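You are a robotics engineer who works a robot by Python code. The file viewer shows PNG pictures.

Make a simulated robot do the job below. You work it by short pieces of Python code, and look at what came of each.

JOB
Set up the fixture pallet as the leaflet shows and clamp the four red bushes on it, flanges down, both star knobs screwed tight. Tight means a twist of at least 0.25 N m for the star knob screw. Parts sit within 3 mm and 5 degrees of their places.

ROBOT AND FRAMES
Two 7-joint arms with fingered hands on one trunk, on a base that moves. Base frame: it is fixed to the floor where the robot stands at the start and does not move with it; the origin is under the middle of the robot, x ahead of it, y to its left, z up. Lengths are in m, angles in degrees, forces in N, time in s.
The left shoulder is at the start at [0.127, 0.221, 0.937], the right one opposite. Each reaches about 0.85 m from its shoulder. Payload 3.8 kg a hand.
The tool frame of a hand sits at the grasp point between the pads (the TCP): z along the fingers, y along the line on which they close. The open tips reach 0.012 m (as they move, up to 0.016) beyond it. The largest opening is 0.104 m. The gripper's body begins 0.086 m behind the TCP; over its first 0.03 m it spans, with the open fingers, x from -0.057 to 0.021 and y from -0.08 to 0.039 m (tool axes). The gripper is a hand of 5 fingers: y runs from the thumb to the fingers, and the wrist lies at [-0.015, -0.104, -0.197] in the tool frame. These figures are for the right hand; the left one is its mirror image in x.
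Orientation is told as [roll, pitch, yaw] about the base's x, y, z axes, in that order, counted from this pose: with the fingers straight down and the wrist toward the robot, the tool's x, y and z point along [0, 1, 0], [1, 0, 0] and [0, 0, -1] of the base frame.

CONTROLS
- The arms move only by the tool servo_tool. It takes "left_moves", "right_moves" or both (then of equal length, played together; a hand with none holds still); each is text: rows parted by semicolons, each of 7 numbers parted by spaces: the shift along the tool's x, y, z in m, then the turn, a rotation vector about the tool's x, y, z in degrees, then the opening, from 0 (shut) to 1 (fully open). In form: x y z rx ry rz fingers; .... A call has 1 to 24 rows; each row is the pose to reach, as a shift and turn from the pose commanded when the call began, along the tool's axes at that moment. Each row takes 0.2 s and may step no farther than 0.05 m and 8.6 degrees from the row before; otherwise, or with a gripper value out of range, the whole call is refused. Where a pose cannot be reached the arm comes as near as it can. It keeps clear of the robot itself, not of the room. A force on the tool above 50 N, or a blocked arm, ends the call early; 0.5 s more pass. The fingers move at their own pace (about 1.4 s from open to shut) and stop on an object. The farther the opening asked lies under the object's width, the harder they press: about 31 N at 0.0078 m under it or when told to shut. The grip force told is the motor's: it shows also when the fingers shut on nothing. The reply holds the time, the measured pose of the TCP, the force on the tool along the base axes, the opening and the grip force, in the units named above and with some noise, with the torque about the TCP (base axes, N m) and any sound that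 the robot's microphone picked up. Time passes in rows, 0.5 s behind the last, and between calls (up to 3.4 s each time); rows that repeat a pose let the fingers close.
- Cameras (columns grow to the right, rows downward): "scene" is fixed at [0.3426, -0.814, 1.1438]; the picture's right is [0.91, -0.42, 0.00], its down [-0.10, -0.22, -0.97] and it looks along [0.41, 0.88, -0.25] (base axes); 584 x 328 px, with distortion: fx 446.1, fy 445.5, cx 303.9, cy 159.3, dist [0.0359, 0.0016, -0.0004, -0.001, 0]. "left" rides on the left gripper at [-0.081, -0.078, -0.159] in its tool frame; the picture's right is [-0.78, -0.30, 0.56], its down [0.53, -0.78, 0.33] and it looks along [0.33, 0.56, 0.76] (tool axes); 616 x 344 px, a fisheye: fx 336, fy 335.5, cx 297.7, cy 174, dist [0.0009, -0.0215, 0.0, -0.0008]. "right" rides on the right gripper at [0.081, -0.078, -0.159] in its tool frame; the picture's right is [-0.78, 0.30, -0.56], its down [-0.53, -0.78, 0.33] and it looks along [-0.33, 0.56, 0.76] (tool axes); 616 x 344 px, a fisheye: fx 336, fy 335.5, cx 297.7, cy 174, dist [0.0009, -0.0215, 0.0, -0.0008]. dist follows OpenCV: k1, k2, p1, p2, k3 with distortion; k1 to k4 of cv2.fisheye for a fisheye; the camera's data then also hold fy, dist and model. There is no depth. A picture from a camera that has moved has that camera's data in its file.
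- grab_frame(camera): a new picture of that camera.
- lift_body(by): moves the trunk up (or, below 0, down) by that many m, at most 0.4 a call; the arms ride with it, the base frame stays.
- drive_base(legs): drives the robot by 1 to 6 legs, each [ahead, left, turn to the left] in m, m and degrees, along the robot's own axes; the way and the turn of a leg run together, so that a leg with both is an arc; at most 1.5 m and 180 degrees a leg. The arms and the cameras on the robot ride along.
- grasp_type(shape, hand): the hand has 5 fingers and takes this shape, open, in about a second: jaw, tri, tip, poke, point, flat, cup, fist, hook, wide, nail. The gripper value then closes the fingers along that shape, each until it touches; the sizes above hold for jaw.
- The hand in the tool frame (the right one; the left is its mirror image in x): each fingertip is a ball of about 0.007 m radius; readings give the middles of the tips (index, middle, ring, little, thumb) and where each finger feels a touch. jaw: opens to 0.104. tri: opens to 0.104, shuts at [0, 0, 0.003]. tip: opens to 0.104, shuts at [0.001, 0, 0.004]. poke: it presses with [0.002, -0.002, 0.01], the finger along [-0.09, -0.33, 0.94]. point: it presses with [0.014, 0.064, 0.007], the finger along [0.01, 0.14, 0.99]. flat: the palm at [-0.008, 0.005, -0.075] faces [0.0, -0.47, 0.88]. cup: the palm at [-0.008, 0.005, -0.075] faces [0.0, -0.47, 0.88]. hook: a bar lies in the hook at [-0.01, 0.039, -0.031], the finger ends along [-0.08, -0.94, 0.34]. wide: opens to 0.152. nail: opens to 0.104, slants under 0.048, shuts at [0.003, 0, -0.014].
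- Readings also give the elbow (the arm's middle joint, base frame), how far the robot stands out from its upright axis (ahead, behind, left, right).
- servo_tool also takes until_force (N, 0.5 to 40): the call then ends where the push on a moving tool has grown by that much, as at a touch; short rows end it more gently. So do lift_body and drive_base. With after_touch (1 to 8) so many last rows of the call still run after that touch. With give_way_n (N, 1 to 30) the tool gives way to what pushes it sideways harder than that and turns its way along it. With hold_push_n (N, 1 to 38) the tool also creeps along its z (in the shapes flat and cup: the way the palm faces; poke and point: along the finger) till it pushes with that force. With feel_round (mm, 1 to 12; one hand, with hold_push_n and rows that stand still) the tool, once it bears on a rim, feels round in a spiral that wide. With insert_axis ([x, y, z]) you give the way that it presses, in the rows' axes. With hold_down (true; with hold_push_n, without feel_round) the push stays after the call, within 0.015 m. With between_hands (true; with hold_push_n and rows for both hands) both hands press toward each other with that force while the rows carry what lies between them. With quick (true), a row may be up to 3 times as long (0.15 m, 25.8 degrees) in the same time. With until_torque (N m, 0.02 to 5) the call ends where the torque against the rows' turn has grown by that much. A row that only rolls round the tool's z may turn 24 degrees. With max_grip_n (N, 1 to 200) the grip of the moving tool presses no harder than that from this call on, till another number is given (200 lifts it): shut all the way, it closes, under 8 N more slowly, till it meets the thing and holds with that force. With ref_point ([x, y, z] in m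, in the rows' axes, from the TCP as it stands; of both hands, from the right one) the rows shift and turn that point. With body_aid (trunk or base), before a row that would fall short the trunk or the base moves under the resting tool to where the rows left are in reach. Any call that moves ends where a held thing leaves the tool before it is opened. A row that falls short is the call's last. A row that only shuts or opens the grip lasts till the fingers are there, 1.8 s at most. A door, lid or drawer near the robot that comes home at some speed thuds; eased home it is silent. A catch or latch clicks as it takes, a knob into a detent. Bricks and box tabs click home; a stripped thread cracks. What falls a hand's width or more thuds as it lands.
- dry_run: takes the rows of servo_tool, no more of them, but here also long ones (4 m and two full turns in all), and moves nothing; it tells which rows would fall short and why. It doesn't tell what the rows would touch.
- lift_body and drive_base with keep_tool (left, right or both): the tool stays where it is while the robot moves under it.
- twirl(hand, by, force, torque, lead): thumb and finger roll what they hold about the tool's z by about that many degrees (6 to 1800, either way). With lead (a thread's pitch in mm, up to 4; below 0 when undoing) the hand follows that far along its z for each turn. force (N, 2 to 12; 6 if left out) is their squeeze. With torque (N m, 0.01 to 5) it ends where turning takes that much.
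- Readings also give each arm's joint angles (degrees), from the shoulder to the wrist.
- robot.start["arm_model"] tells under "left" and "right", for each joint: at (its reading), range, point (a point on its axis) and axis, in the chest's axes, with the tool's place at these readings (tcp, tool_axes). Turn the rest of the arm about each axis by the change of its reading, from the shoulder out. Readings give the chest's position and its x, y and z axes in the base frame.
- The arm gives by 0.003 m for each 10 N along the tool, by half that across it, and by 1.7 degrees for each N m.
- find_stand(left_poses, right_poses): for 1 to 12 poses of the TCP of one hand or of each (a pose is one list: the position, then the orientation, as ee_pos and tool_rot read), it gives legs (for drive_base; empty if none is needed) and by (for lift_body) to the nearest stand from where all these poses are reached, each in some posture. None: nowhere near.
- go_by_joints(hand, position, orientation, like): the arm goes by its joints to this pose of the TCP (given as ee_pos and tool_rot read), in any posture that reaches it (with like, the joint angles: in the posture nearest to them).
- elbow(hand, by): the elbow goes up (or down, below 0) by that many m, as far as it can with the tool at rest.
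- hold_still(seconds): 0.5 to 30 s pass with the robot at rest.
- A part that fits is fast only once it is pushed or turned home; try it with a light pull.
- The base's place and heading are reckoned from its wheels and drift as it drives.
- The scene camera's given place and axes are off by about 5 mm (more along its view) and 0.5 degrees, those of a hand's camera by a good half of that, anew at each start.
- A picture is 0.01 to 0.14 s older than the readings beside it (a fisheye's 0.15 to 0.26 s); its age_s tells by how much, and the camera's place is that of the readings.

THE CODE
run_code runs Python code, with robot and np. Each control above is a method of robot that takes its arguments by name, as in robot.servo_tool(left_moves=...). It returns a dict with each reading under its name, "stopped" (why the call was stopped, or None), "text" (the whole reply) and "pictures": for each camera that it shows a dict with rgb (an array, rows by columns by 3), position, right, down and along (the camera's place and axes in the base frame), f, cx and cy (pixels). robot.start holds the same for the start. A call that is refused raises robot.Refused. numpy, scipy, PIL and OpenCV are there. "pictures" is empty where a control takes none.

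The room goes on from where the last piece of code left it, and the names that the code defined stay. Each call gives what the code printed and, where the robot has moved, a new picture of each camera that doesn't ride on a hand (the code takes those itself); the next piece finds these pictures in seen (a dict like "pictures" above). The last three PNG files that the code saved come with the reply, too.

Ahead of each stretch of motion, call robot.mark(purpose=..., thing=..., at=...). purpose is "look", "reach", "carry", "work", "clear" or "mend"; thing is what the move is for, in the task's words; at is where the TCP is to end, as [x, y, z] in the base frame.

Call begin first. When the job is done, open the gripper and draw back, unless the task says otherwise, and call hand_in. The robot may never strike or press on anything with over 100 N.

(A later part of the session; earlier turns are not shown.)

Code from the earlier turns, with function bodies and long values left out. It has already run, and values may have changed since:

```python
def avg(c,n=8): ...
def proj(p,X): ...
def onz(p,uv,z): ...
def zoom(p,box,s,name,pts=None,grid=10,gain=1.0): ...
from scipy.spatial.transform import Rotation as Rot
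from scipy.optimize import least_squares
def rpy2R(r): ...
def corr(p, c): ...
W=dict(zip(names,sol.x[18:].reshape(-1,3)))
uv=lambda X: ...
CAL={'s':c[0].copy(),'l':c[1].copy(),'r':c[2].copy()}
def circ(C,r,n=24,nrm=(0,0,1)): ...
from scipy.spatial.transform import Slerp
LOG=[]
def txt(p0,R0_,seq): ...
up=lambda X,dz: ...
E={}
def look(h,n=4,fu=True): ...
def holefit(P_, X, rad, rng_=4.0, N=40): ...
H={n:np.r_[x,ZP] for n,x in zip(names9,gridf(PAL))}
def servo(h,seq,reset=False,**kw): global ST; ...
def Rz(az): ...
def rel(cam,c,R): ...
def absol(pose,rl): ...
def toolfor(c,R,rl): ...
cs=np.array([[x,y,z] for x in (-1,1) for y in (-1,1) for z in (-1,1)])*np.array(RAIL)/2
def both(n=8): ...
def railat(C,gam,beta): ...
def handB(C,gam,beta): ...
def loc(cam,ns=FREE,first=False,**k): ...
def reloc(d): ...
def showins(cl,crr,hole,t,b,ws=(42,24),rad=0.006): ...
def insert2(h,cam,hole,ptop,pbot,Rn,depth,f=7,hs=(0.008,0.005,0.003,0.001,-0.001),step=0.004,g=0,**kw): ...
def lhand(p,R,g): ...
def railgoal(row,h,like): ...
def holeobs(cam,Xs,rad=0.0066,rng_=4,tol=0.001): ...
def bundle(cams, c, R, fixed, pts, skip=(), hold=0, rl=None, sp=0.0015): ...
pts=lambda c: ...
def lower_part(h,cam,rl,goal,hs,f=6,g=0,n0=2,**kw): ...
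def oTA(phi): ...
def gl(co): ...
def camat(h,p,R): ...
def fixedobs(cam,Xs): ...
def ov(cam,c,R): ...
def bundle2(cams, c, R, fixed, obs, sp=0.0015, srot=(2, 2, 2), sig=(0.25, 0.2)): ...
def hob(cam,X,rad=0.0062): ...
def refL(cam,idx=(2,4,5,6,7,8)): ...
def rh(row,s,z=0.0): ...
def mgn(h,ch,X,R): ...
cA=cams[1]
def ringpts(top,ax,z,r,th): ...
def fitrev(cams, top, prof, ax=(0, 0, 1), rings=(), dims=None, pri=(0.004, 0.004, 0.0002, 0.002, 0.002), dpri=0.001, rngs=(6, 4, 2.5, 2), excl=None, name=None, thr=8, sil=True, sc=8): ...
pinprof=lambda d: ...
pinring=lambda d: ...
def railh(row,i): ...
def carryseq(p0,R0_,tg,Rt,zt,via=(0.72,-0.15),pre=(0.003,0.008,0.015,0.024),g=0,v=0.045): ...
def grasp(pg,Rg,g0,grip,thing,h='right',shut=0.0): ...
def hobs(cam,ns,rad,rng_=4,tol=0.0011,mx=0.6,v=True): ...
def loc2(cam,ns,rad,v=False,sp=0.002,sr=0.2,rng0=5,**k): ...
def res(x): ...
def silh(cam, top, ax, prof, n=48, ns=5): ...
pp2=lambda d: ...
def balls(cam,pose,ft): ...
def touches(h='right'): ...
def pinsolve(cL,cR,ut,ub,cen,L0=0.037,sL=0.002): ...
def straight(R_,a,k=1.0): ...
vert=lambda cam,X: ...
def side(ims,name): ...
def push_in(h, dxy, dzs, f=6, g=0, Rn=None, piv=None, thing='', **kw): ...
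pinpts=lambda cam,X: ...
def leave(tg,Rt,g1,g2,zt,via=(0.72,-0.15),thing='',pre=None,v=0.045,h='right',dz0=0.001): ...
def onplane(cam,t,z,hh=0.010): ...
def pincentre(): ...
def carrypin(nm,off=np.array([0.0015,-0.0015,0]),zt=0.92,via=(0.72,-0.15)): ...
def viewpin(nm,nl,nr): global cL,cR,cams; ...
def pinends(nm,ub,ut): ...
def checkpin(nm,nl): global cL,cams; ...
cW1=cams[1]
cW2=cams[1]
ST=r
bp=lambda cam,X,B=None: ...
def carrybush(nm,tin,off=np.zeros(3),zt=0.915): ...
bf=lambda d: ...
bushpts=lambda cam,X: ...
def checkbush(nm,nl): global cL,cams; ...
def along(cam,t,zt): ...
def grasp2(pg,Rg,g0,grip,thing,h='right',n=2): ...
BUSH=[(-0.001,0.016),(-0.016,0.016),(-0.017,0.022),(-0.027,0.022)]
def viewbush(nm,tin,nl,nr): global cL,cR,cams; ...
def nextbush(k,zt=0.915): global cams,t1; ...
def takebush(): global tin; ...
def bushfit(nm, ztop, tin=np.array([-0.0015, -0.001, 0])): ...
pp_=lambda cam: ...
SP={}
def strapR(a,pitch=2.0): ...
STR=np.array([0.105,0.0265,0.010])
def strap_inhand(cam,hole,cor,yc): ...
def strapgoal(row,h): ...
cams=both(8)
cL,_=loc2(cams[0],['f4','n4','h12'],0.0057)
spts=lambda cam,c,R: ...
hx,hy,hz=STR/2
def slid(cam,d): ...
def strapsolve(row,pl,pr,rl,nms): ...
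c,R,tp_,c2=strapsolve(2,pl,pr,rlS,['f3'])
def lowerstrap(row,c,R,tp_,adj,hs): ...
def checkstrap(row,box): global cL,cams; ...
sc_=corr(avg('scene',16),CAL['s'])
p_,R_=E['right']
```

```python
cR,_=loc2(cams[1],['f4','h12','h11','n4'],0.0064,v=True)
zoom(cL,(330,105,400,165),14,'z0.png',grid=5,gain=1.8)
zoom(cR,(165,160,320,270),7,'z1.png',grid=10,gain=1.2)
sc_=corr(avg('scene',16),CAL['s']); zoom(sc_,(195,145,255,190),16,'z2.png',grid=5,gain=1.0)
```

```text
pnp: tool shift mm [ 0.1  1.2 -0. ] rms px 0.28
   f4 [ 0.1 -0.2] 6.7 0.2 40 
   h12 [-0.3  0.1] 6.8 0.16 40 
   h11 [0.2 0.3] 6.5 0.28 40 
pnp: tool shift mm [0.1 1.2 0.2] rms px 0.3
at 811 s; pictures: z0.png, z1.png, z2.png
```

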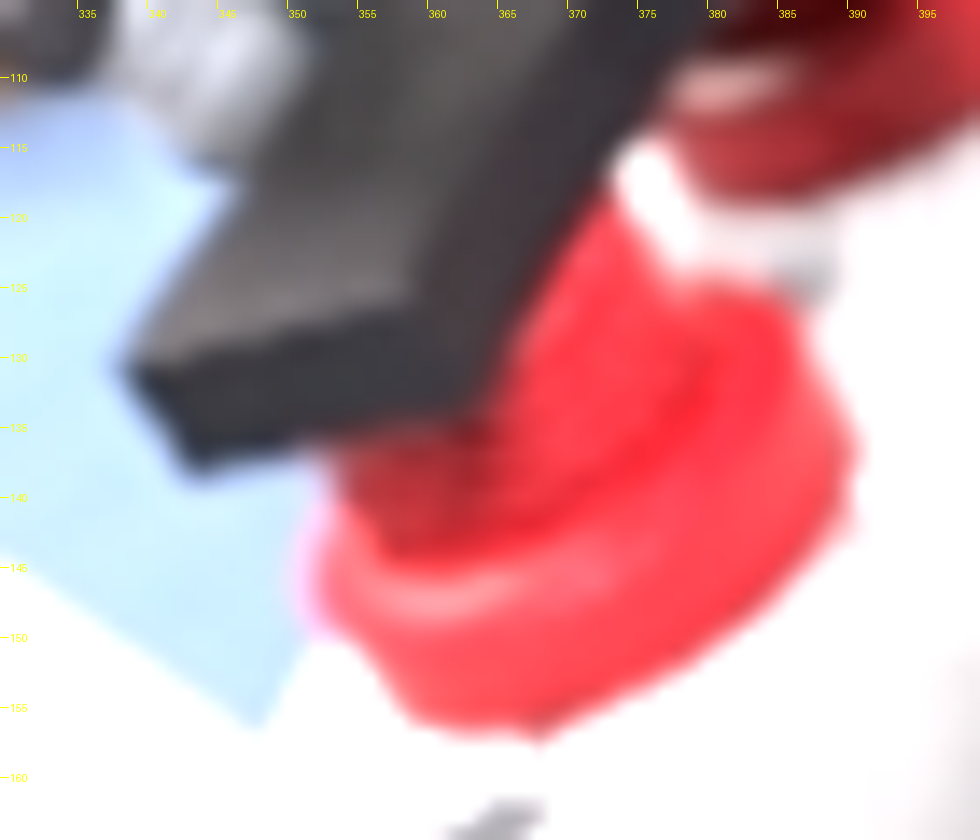

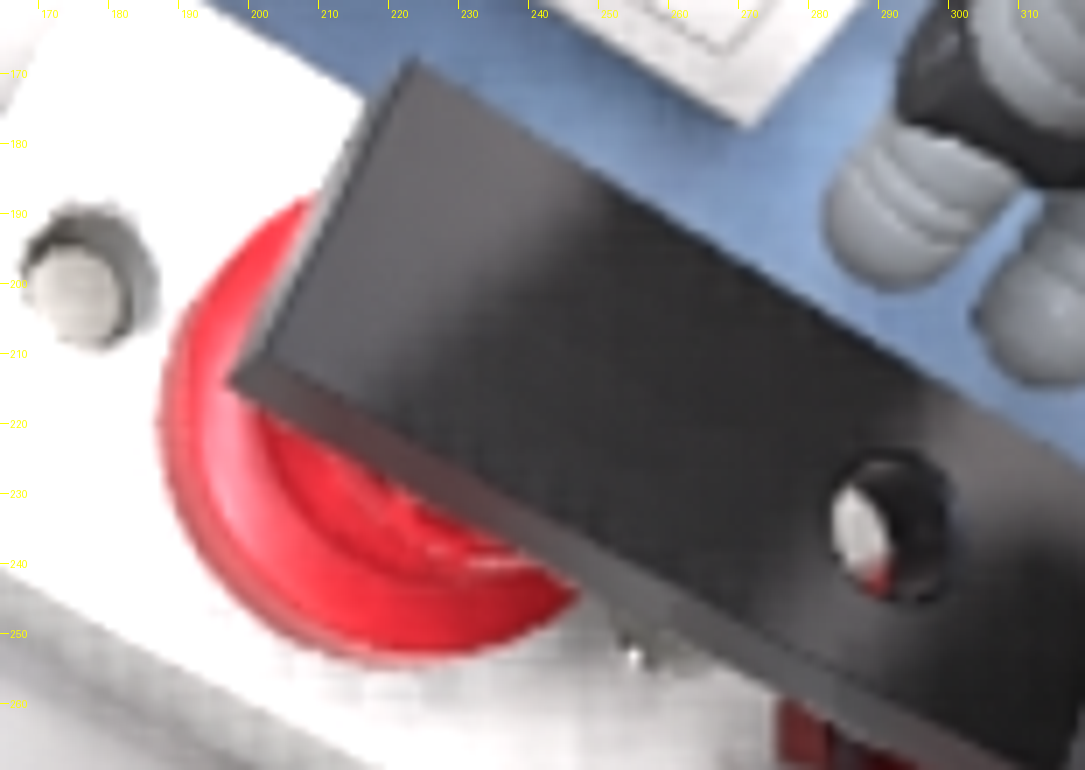

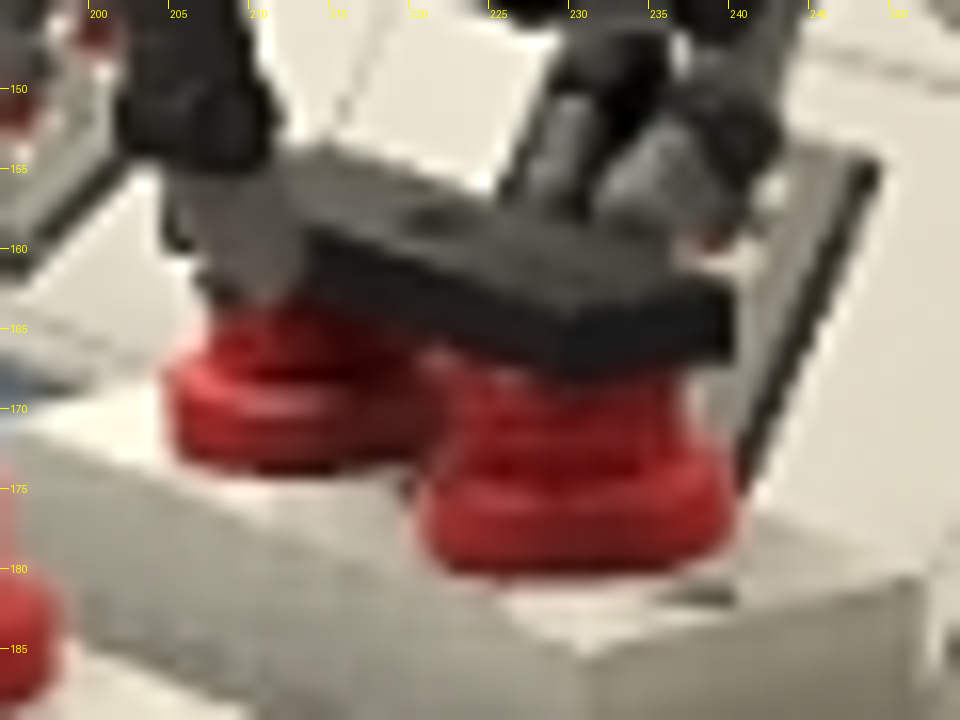

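```python
gc,gR=strapgoal(2,0)
pl=[((hx,-hy,hz),(337.7,130.7)),((hx,hy,hz),(358.6,125.7)),((hx,-hy,-hz),(343,139)),((hx,hy,-hz),(364,134)),((0,0,hz),(366.8,98.7))]
pr=[((hx,-hy,hz),(223.7,167.5)),((hx,hy,hz),(202.7,209.7)),((hx,hy,-hz),(196.8,214.2)),((0,0,hz),(291.8,234.7))]
ps=[((-hx,hy,hz),(230.3,164.3)),((-hx,hy,-hz),(230.3,168.4)),((-hx,-hy,hz),(240.3,163)),((-hx,-hy,-hz),(240.2,167.2)),((0,0,hz),(221.7,158.3))]
# localise the scene camera on the two far bushes
ts=[fitrev([sc_],up(H[k],0.028)+np.array([-0.003,0,-0.002]),BUSH,pri=(0.005,0.0002,0.005,1e-4,1e-4),rngs=(2,1.5,1),excl=lambda ci,u:u[:,1]<(171 if k=='f1' else 166),name='s_'+k+'.png',sc=14)[0]-up(H[k],0.028) for k in ('f1',)]
print(ts); s2=dict(sc_); s2['position']=sc_['position']-ts[0]
def res(x):
    c_=gc+gR@x[:3]; R2=gR@Rot.from_rotvec(x[3:6]).as_matrix(); k=np.array([1+x[6],1+x[7],1+x[8]])
    return np.concatenate([(proj(cam,c_+R2@(np.array(q)*k))[0]-u_)/0.4 for cam,pp in ((cL,pl),(cR,pr),(s2,ps)) for q,u_ in pp]+[x[3:6]/0.03,x[6:]/np.array([0.02,0.04,0.1])])
s=least_squares(res,np.zeros(9),x_scale=.001); print((s.x[:3]*1000).round(1),np.degrees(s.x[3:6]).round(1),STR*(1+s.x[6:]),s.fun.round(1))
t,a,_=fitrev([cL,cR],up(H['f3'],0.028),BUSH,pri=(0.002,0.002,0.002,0.0005,0.0005),rngs=(3,2,1.5),name='f3.png'); print((gR.T@(t-H['f3'])*1000).round(1))
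```

```text
fitrev: shift [-2.5  0.   0.7] tilt [ 0. -0.] dims [] n 37 inl 36
[array([-0.0055,  0.    , -0.0013])]
[-1.1 -1.4  1.4] [ 0.8 -0.2 -0.5] [0.1065 0.0279 0.011 ] [-2.   0.8 -3.  -0.1 -1.   0.1 -2.1  0.6  0.   0.6  0.6  2.9 -0.2  0.5 -0.1  1.1 -1.4  0.8 -0.5 -0.7 -0.3  1.2  1.3 -2.2  1.7 -0.8  2.4  0.4  0.5 -0.1 -0.3
  0.7  1.3  1. ]
fitrev: shift [ 1.3 -1.   1. ] tilt [0. 0.] dims [] n 97 inl 69
[-1.3 -1.  29. ]
at 811 s; pictures: s_f1.png, f3.png
```

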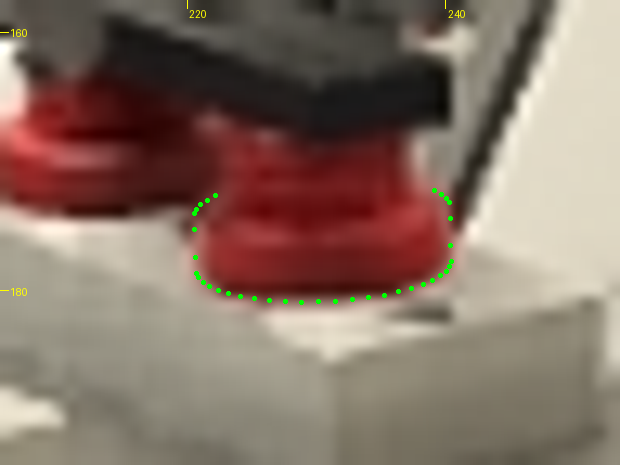

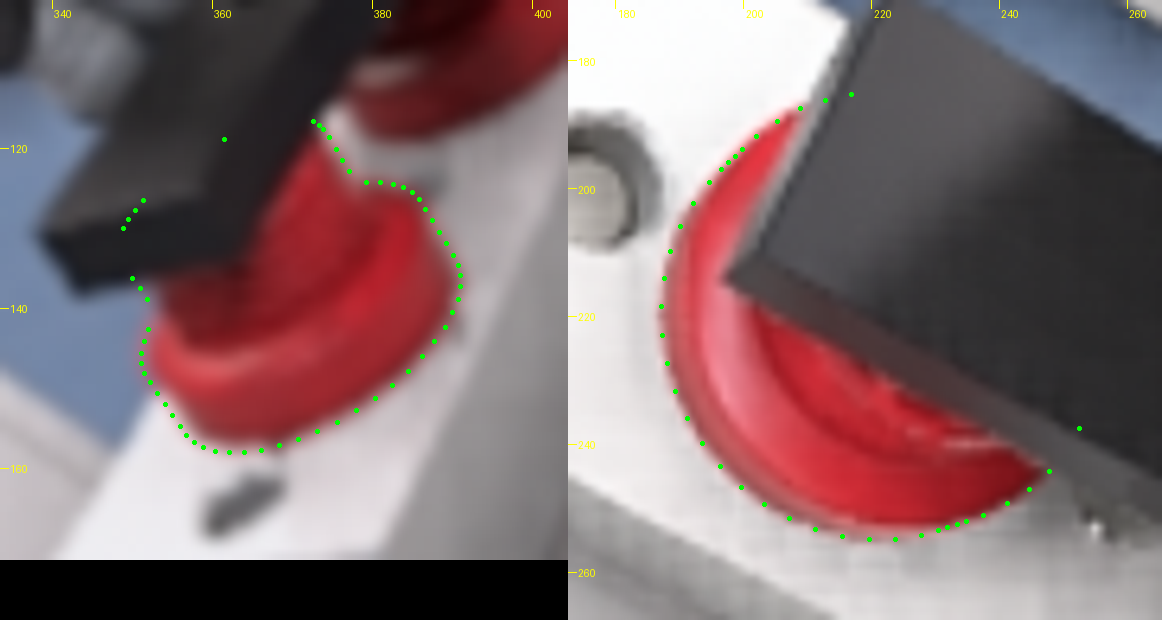

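```python
Rs=strapR(SP['st1'][1]); p_,R_=E['right']
r=leave(up(SP['st1'][0],0.026),Rs,0.42,0.40,0.925,via=None,thing='black strap',pre=[(up(p_,0.006),R_,0.42)])
cams=both(8); cR=cams[1]
zoom(cR,(170,160,340,290),6,'z1.png',grid=10,gain=1.6,pts=proj(cR,circ(SP['st1'][0],0.0063,12)))
sc_=corr(avg('scene',8),CAL['s']); ft=np.array(ST['right_fingertips'])[[0,1,4]]
zoom(sc_,(380,205,460,270),12,'z0.png',grid=10,gain=1.5,pts=np.vstack([balls(sc_,cR['tool'],ft),proj(sc_,circ(SP['st1'][0],0.0063,12))]))
```

```text
t 814.2 right [ 0.839  -0.251   0.8421] [0.4, 2.1, 10.9] F [0.1, -0.5, 0.0] T [-0.02, -0.02, 0.03] gap 0.0424 grip 0.0 q [27.3, 43.6, -28.8, 68.2, 38.7, -47.2, 20.2] stopped: None
    right joints allow a turn about the tool's z of: [90.0, -50.0]
    meas-aim mm [ 0.1 -1.   1.1] deg [0.37 0.17 0.11] meas-chain [-1.4 -1.3 -1.2]
at 814 s; pictures: scene, z1.png, z0.png
```

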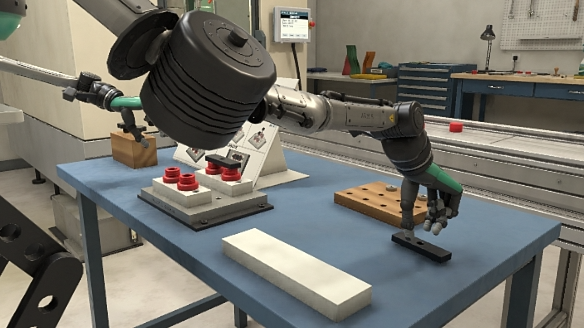

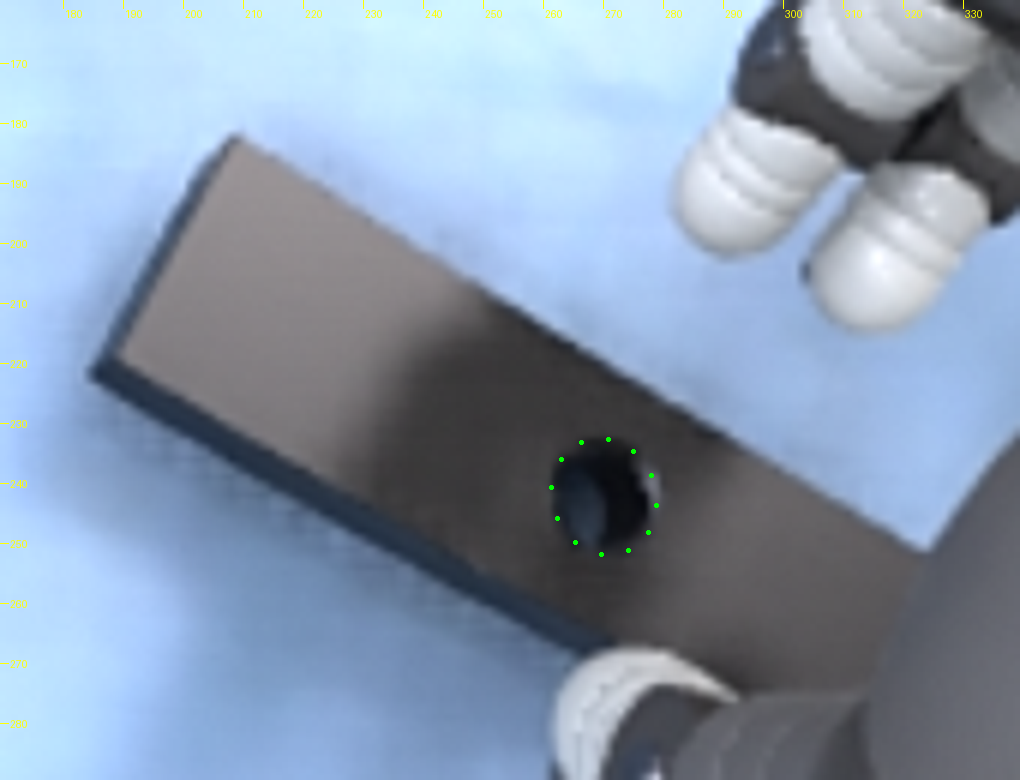

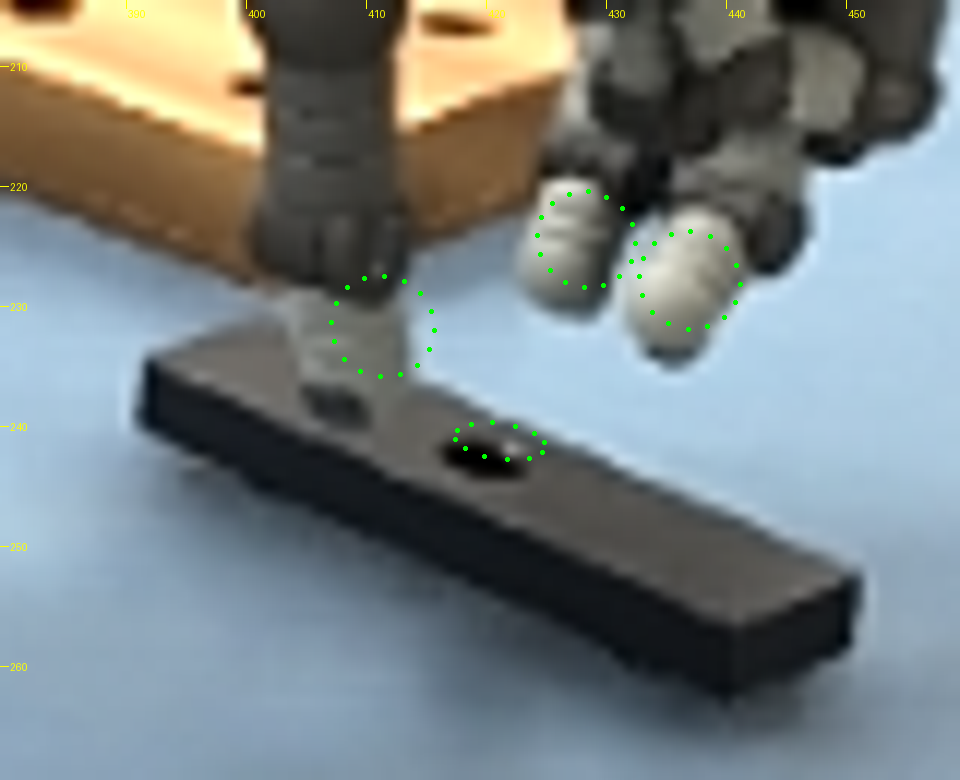

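```python
p_,R_=cR['tool']; zt=p_[2]-0.0262
Q=onz(cR,np.array([[207.6,181.5],[187.3,218.7],[270.3,242.3],[320,249.3]]),zt); yw=np.degrees(np.arctan2(*(Q[0]-Q[3])[1::-1]))-90; print(zt,np.linalg.norm(Q[0]-Q[1]),yw)
Rs=Rz(yw)@rpy2R([0,2,0]); r=grasp2(up(Q[2],0.0005),Rs,0.40,16,'black strap')
cR=look('right',8); zoom(cR,(180,150,350,280),6,'z1.png',grid=10,gain=1.6)
```

```text
0.8153296897773229 0.02695380249556398 10.748189179134982
t 816.9 right [ 0.8391 -0.2499  0.8149] [-0.3, 1.9, 10.8] F [-0.9, 1.3, 0.0] T [0.02, 0.02, -0.03] gap 0.0256 grip 16.4 q [27.6, 41.0, -29.8, 63.6, 36.8, -43.8, 19.5] stopped: None
    right_mean force: [-0.2, 0.06, 0.11]
    right_touch: [[0.0098, 0.0139, 0.0038], [-0.0084, 0.0139, 0.0027], -, -, [-0.0005, -0.0144, 0.0021]]
    right joints allow a turn about the tool's z of: [80.0, -50.0]
    meas-aim mm [ 0.4 -0.1 -0.9] deg [-0.28 -0.15  0.06] meas-chain [-0.8 -0.8 -2.7]
[[0.0097, 0.0178, 0.0048], [-0.0084, 0.0188, 0.0025], [-0.0249, -0.0067, -0.0578], [-0.0366, -0.0076, -0.0651], [0.0, -0.02, 0.0031]]
at 817 s; pictures: scene, z1.png
```

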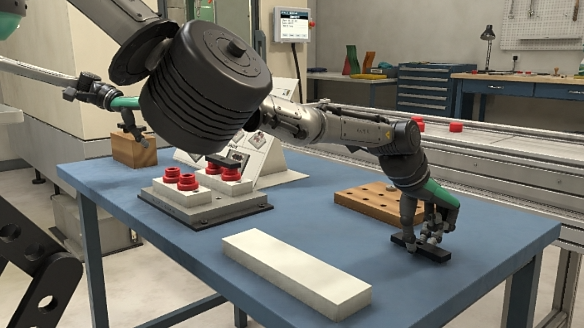

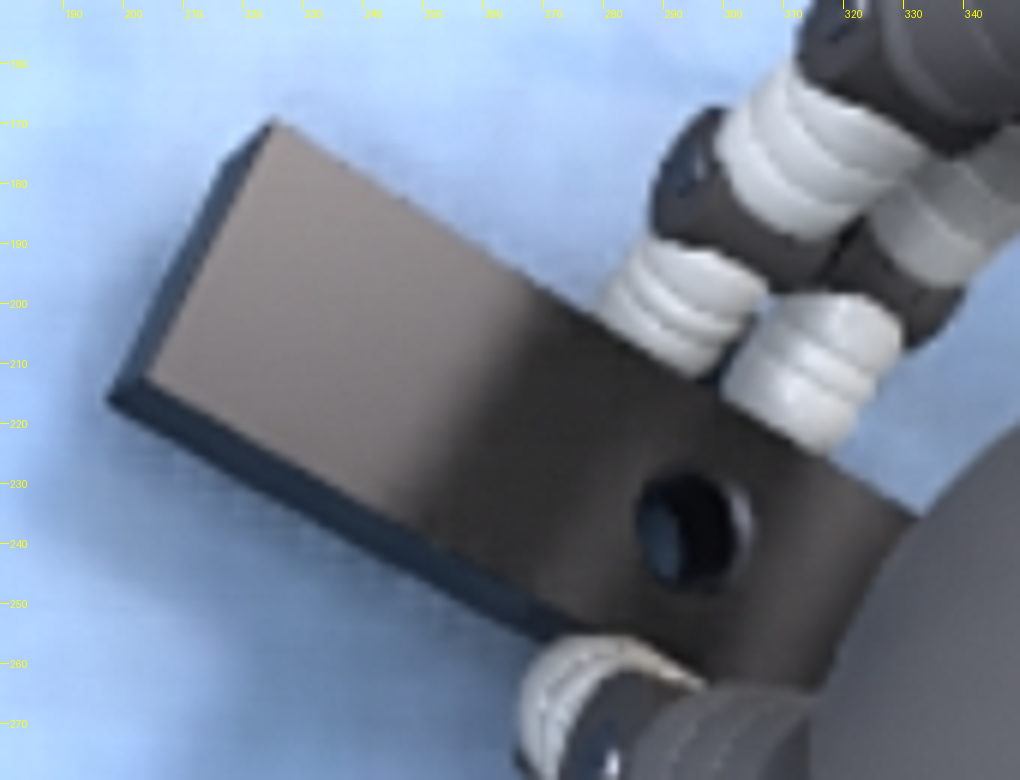

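```python
rlS=strap_inhand(cR,(295,238),[(225.3,169.3),(203.7,212.3)],-0.0003); print(rlS)
tg,Rt=toolfor(*strapgoal(0,0.013),rlS); tg=tg+np.array([-0.0005,0,0])
sq=carryseq(*E['right'],tg,Rt,0.922,via=(0.56,-0.2),pre=(0.004,0.012)); d=robot.dry_run(right_moves=txt(*E['right'],sq))['text'].split('\n')[0]; print(len(sq),d)
if 'every row' in d:
    robot.mark(purpose="carry",thing="black strap",at=[float(x) for x in tg])
    r=servo('right',sq,reset=True); print(ST['right_fingertips'])
    cams=both(8); cL,_=loc2(cams[0],['f4','n4','h12'],0.0057); cR,_=loc2(cams[1],['f4','h12','h11','n4'],0.0064,v=True)
    c,R=absol(cR['tool'],rlS)
    zoom(cL,(410,15,510,135),8,'z0.png',pts=spts(cL,c,R),grid=10,gain=1.4); zoom(cR,(170,140,370,300),5.5,'z1.png',pts=spts(cR,c,R),grid=10,gain=1.3)
```

```text
hole in tool [-1.7 -0.3  0.7]
half length 0.05371905228950141 width 0.027523456503233065
(array([-0.0017, -0.0001,  0.0057]), array([[ 1.    , -0.007 , -0.003 ],
       [-0.0071, -0.9994, -0.0337],
       [-0.0028,  0.0337, -0.9994]]))
18 every row is in reach
t 821.0 right [0.5107 0.1402 0.9026] [-0.5, 2.2, 16.6] F [1.1, -0.3, -2.2] T [0.0, -0.03, -0.04] gap 0.0241 grip 16.2 q [26.5, 5.5, -61.4, 98.8, -7.1, -92.7, 65.7] stopped: None
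    right_touch: [[0.0085, 0.014, 0.0044], [-0.0086, 0.0145, 0.0027], -, -, [-0.0003, -0.0139, 0.003]]
    right joints allow a turn about the tool's z of: [40.0, -190.0]
    meas-aim mm [ 2.4  0.1 -1.5] deg [-0.39  0.17  0.35] meas-chain [ 0.6 -1.7 -1.3]
[[0.0073, 0.0182, 0.0037], [-0.0083, 0.0178, 0.0028], [-0.0247, -0.0044, -0.066], [-0.0377, -0.0058, -0.0702], [0.0001, -0.0196, 0.0032]]
pnp: tool shift mm [-0.2  1.8 -1.5] rms px 0.24
pnp: tool shift mm [-0.2  1.8 -1.5] rms px 0.24
pnp: tool shift mm [2.  1.4 1.7] rms px 0.13
   f4 [-0.  -0.2] 6.1 0.17 40 
   h12 [0.  0.1] 6.4 0.26 40 
   n4 [-0.  0.] 6.4 0.17 40 
pnp: tool shift mm [2.  1.4 1.7] rms px 0.13
at 821 s; pictures: scene, z0.png, z1.png
```

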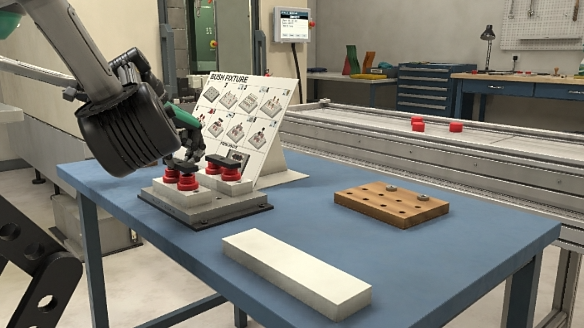

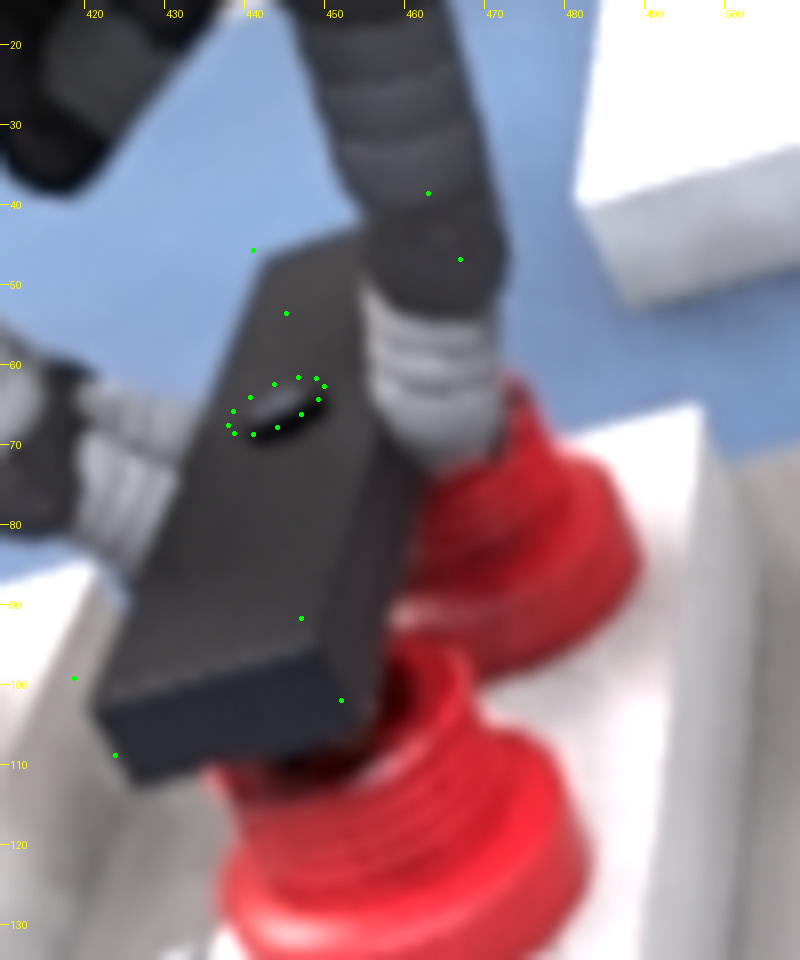

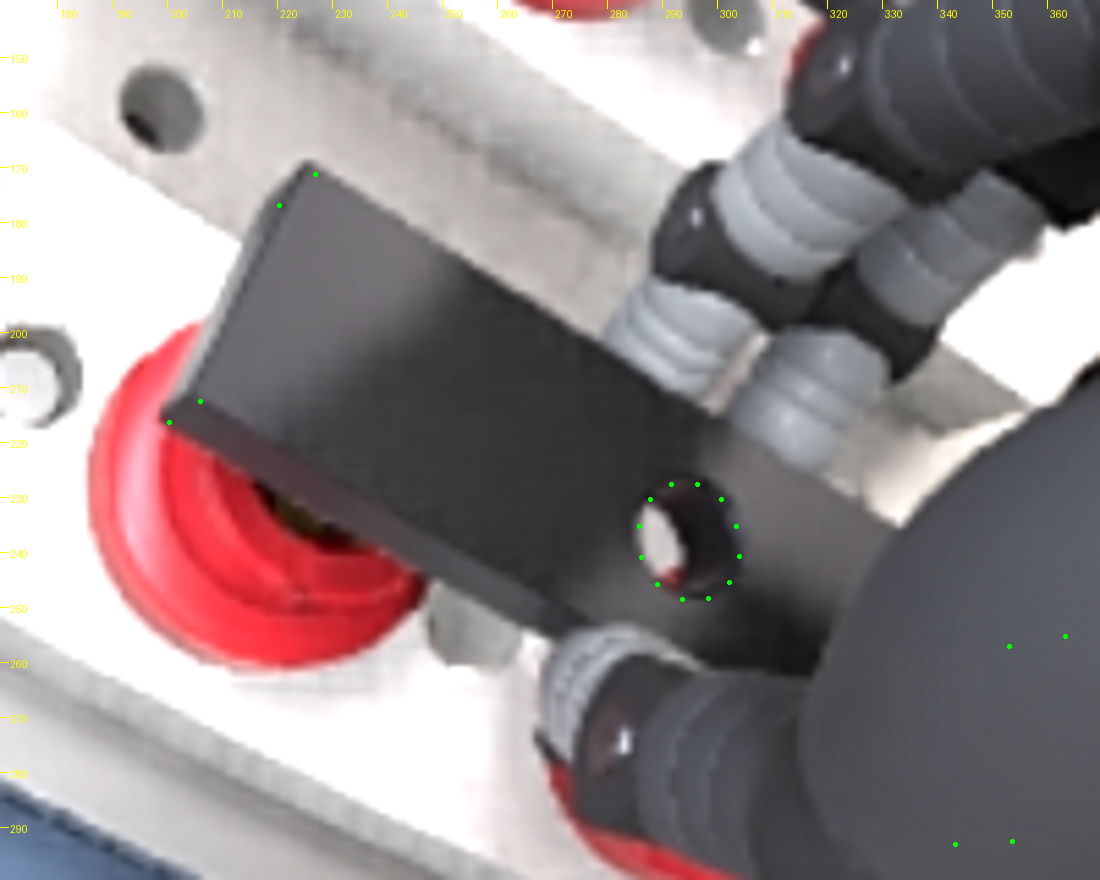

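```python
STR=np.array([0.106,0.0275,0.0105]); hx,hy,hz=STR/2; cs_=cs/np.array([0.078,0.028,0.013])*STR/2
pl=[((hx,-hy,hz),(420.5,102.7)),((hx,hy,hz),(449,95)),((hx,-hy,-hz),(426.3,113)),((-hx,-hy,hz),(442.3,46.7)),((0,0,hz),(445,66.3))]
pr=[((hx,-hy,hz),(225.7,168.7)),((hx,hy,hz),(204.7,210.7)),((hx,hy,-hz),(198.7,215)),((0,0,hz),(294.8,237.2))]
c,R,tp_,c2=strapsolve(0,pl,pr,rlS,['n3'])
t,a,_=fitrev([cL],up(H['n1'],0.028),BUSH,pri=(0.002,0.002,0.0005,0.0005,0.0005),rngs=(3,2,1.5),name='n1.png')
```

```text
slide 3.3 res [-3.2  1.1 -3.1  0.  -3.1  0.1 -0.9  0.4 -1.2  1.5  0.8  1.3 -0.9  0.4 -1.1  2.   0.5  1.1]
strap vs nominal: mm [ 1.7 -4.1 11.9] deg [ 2.6  1.2 -0.5]
fitrev: shift [ 1.7 -1.   0.7] tilt [-0. -0.] dims [] n 100 inl 60
n3 [-1.5 -1.3  8.7]
fitrev: shift [ 2.  -0.9 -0.1] tilt [0. 0.] dims [] n 52 inl 42
at 821 s; pictures: n3.png, n1.png
```

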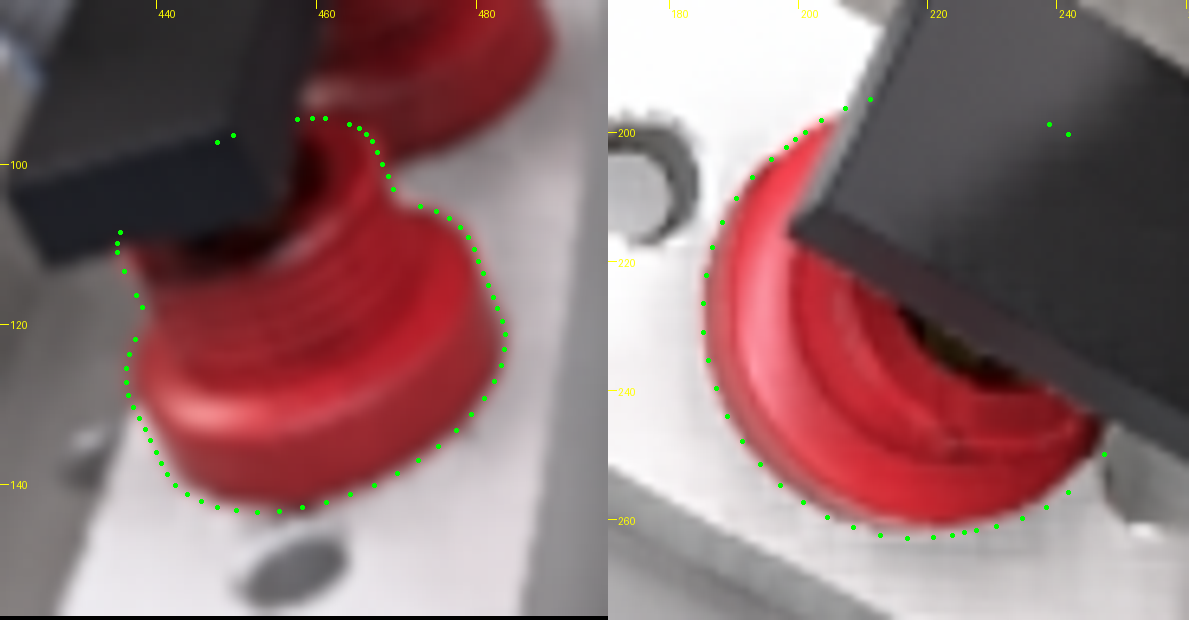

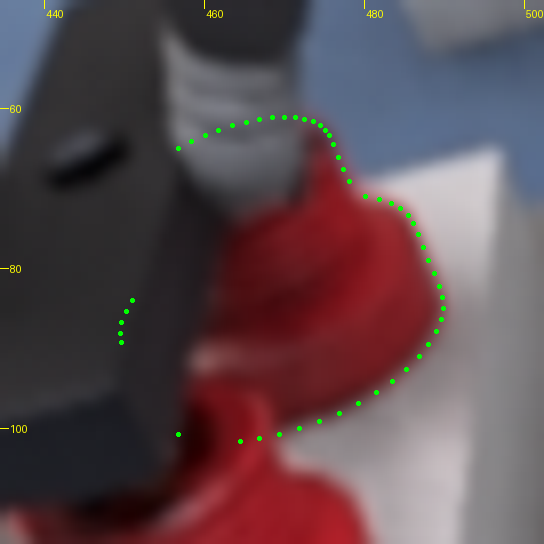

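```python
gc,gR=strapgoal(0,0); Rm=Slerp([0,1],Rot.from_matrix([absol(tp_,rlS)[1],R]))(0.6).as_matrix()
r=lowerstrap(0,c,Rm,tp_,(-1.1e-3,-2.0e-3),(0.010,0.008,0.006,0.004,0.002,0.0,-0.002,-0.0035))
checkstrap(0,(410,25,510,145))
```

```text
t 823.0 right [0.508  0.1381 0.8944] [0.4, 0.6, 16.4] F [-1.0, 0.0, -0.9] T [-0.02, -0.03, -0.01] gap 0.0237 grip 15.8 q [25.1, 6.8, -62.3, 99.3, -9.1, -90.3, 67.3] stopped: stopped in row 8 (right hand): the force on the tool changed by as much as was asked; the commanded pose now lies on the row's line, as far along as the tool got
    right_touch: [[0.0086, 0.0144, 0.0034], [-0.0088, 0.0135, 0.0034], -, -, [0.0004, -0.0146, 0.0017]]
    right joints allow a turn about the tool's z of: [40.0, -210.0]
    stopped in row 8 (right hand): the force on the tool changed by as much as was asked; the commanded pose now lies on the row's line, as far along as the tool got
    meas-aim mm [-3.5 -1.1  7.5] deg [ 0.18 -0.17 -0.4 ] meas-chain None
above goal mm [-3.5 -1.1  4. ]
pnp: tool shift mm [ 0.5  1.2 -2.1] rms px 0.32
pnp: tool shift mm [ 0.5  1.2 -2.1] rms px 0.33
at 823 s; pictures: scene, z0.png
```

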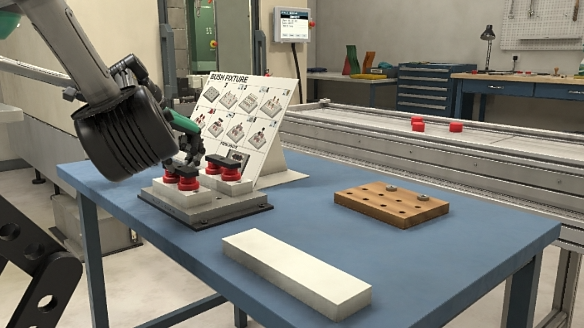

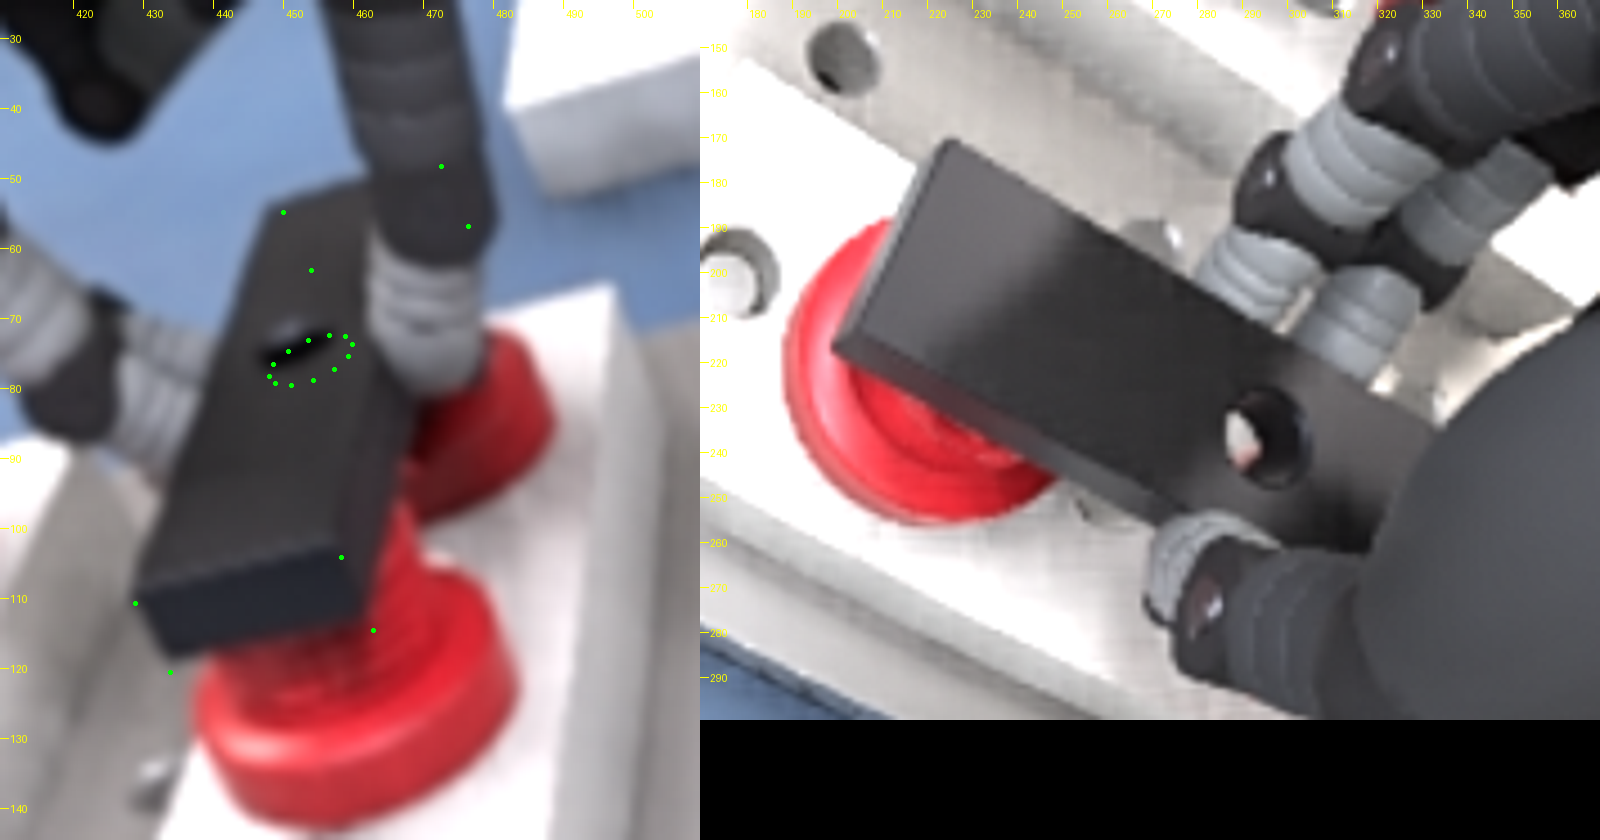

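```python
wf=lambda d:[(0,0.013+d[0]),(-0.007+d[1],0.013+d[0])]
for k,cc in (('w0',[cW1,cW2,cA]),('w1',[cW2,cW1])):
    t,a,d=fitrev(cc,W[k]+np.array([0,0,0.002]),wf,rings=lambda d:[(0,0.0055+d[2])],dims=3,dpri=0.002,pri=(0.004,0.004,0.003,1e-4,1e-4),rngs=(5,3,2,1.5),name=k+'.png',sc=10); print(k,t,uv(t)); W[k+'n']=t
for cc in (cW1,cW2):
    for k in ('b0','b1','d0','d1'):
        f=holefit(cc,np.r_[W[k][:2],0.822],0.0066,5); print(k,None if not f else (f[0].round(4),round(f[1],4)),end='; ')
    print()
seen_=set()
for h_,s_,r_ in LOG:
    if r_.get(h_+'_shape')=='nail' or 'nail' in r_['text']:
        key=round(r_[h_+'_finger_gap'],3)
        if key not in seen_:
            seen_.add(key); ft=np.array(r_[h_+'_fingertips']); tl=[l for l in r_['text'].split('\n') if l.startswith(h_+'_touch')]
            print(r_['time_s'],h_,round(s_[2],2),r_[h_+'_finger_gap'],r_[h_+'_gripper_force'],ft[0],ft[4],'z',r_[h_+'_ee_pos'][2],r_[h_+'_tool_rot'],tl)
```

```text
fitrev: shift [ 0.6  0.8 -6.6] tilt [-0. -0.] dims [0.26 7.06 0.86] n 248 inl 178
w0 [ 0.9622 -0.0026  0.8249] [ 0.9185 -0.287   0.8249]
fitrev: shift [ 2.2 -1.4  1.2] tilt [ 0. -0.] dims [ 0.33 -5.05 -0.99] n 142 inl 92
w1 [ 0.9896 -0.0865  0.8321] [ 0.9198 -0.3752  0.8321]
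b0 (array([0.9066, 0.026 , 0.822 ]), np.float64(0.0065)); b1 (array([ 0.9181, -0.0216,  0.822 ]), np.float64(0.0066)); d0 (array([0.8589, 0.0145, 0.822 ]), np.float64(0.0066)); d1 (array([ 0.8704, -0.0328,  0.822 ]), np.float64(0.0067)); 
b0 (array([0.9067, 0.0243, 0.822 ]), np.float64(0.0063)); b1 (array([ 0.9181, -0.0233,  0.822 ]), np.float64(0.0065)); d0 (array([0.8588, 0.0134, 0.822 ]), np.float64(0.0069)); d1 (array([ 0.8705, -0.0347,  0.822 ]), np.float64(0.0064));
at 823 s; pictures: w0.png, w1.png
```

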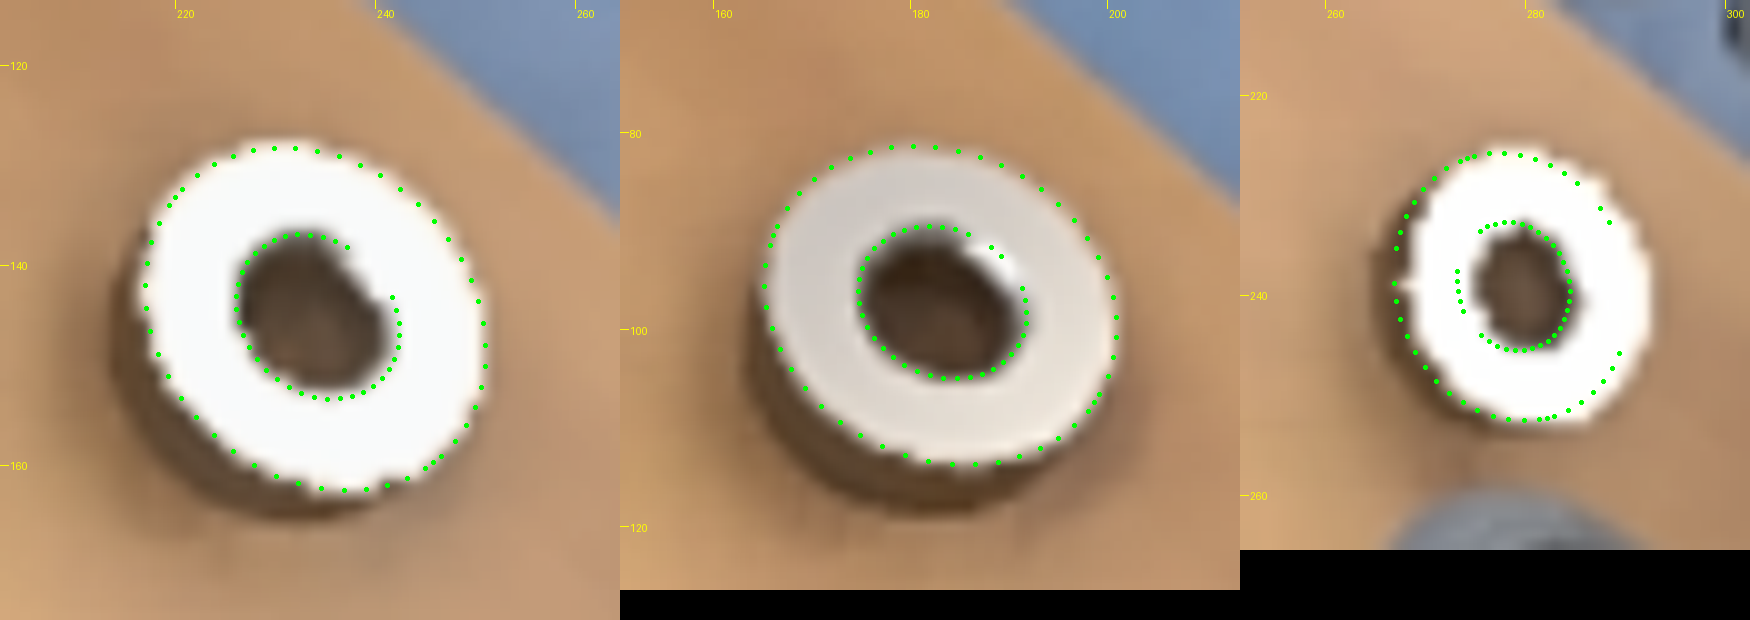

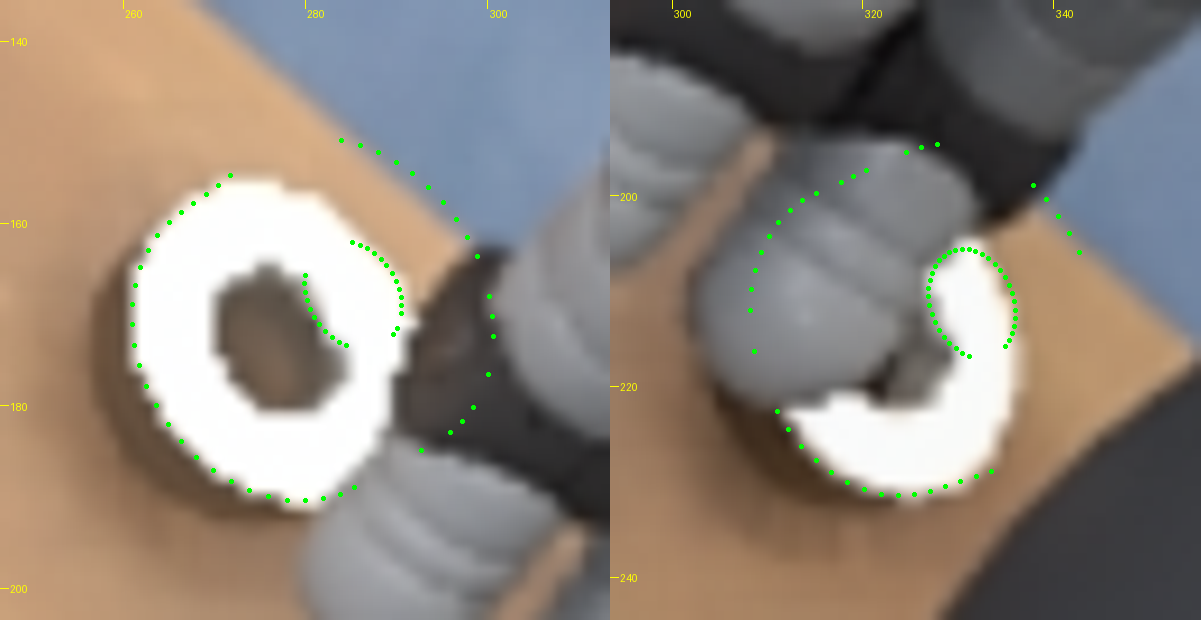

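```python
def washfit(cam,t0,name=None,excl=None):
    t,a,d=fitrev([cam],t0,[],rings=lambda d:[(0,0.013+d[0]),(0,0.0062+d[1])],dims=2,dpri=0.001,pri=(0.005,0.005,1e-5,1e-5,1e-5),rngs=(5,3,2,1.5),sil=False,name=name,excl=excl,sc=10); return onplane(cam,t,t0[2],0),d
for cc,k,u_ in ((cW1,'w0',(233.5,145)),(cW2,'w0',(183,97.5)),(cW2,'w1',(276,172))):
    t,d=washfit(cc,onz(cc,np.array(u_,float),0.8285)[0]); print(k,t); W[k+'n']=t
for cc,t,u_ in ((cW2,onz(cW2,np.array([183,97.5]),0.8285)[0],118.8),(cW1,onz(cW1,np.array([233.5,145]),0.8285)[0],165.7)):
    print([(z,proj(cc,circ(up(t,-z),0.013,60))[:,1].max().round(1)) for z in (0,0.004,0.005,0.006,0.007,0.008)],u_)
print(robot.start['text'][:1200])
```

```text
fitrev: shift [ 0.5 -0.1  0. ] tilt [-0. -0.] dims [ 0.19 -0.17] n 77 inl 73
w0 [ 0.9598 -0.0026  0.8285]
fitrev: shift [ 0.2 -0.   0. ] tilt [-0. -0.] dims [-0.06  0.03] n 76 inl 70
w0 [ 0.9599 -0.0039  0.8285]
fitrev: shift [ 0.4 -1.1  0. ] tilt [-0. -0.] dims [ 0.29 -0.15] n 70 inl 63
w1 [ 0.9839 -0.0857  0.8285]
[(0, np.float64(114.1)), (0.004, np.float64(116.9)), (0.005, np.float64(117.6)), (0.006, np.float64(118.2)), (0.007, np.float64(118.9)), (0.008, np.float64(119.6))] 118.8
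[(0, np.float64(162.4)), (0.004, np.float64(164.5)), (0.005, np.float64(165.0)), (0.006, np.float64(165.5)), (0.007, np.float64(166.0)), (0.008, np.float64(166.5))] 165.7
time_s: 0.0
left_ee_pos: [0.5634, 0.1556, 1.1062]
left_tool_rot: [0.0, 0.0, 0.0]
left_force: [0.3, 0.0, -1.0]
left_ft_torque: [0.01, 0.0, 0.03]
left_finger_gap: 0.1038
left_gripper_force: 0.0
left_shape: jaw
left_fingertips: [[-0.0056, 0.0582, 0.0033], [0.0103, 0.0588, 0.0042], [0.0278, 0.06, -0.0001], [0.0429, 0.0581, -0.0194], [0.0, -0.0585, 0.0032]]
left_joint angles: [138.7, 33.7, -56.0, 85.1, 75.8, -115.2, 45.0]
left_elbow: [0.3529, 0.3615, 1.0567]
right_ee_pos: [0.4109, -0.2483, 1.0779]
right_tool_rot: [0.1, 0.0, -0.1]
right_force: [-0.2, 0.0, 0.7]
right_ft_torque: [0.01, 0.01, 0.0]
right_finger_gap: 0.1036
right_gripper_force: 0.1
right_shape: jaw
right_fingertips: [[0.0061, 0.0575, 0.003], [-0.011, 0.0592, 0.0043], [-0.0281, 0.0582, -0.0005], [-0.0425, 0.0564, -0.0185], [-0.0004, -0.0588, 0.0021]]
right_joint angles: [38.5, 120.9, 41.2, 114.5, 121.6, -90.5, 41.6]
right_elbow: [0.1094, -0.4636, 1.1064]
trunk travel left (down, up): [-0.05, 0.406]
robot x, y, heading: [-0.0027, 0.0035, 0.1]
stands out: [0.64, 0.316, 0.443, 0.54]
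chest position: [0.0901, -0.0009, 0.9539]
chest axes: [[0.9097, 0.0, -0.4153], [0.0, 1.0, 0.0], [0.4153, 0.0, 0.9097]]
at 823 s; pictures: none, as the robot has not moved
```

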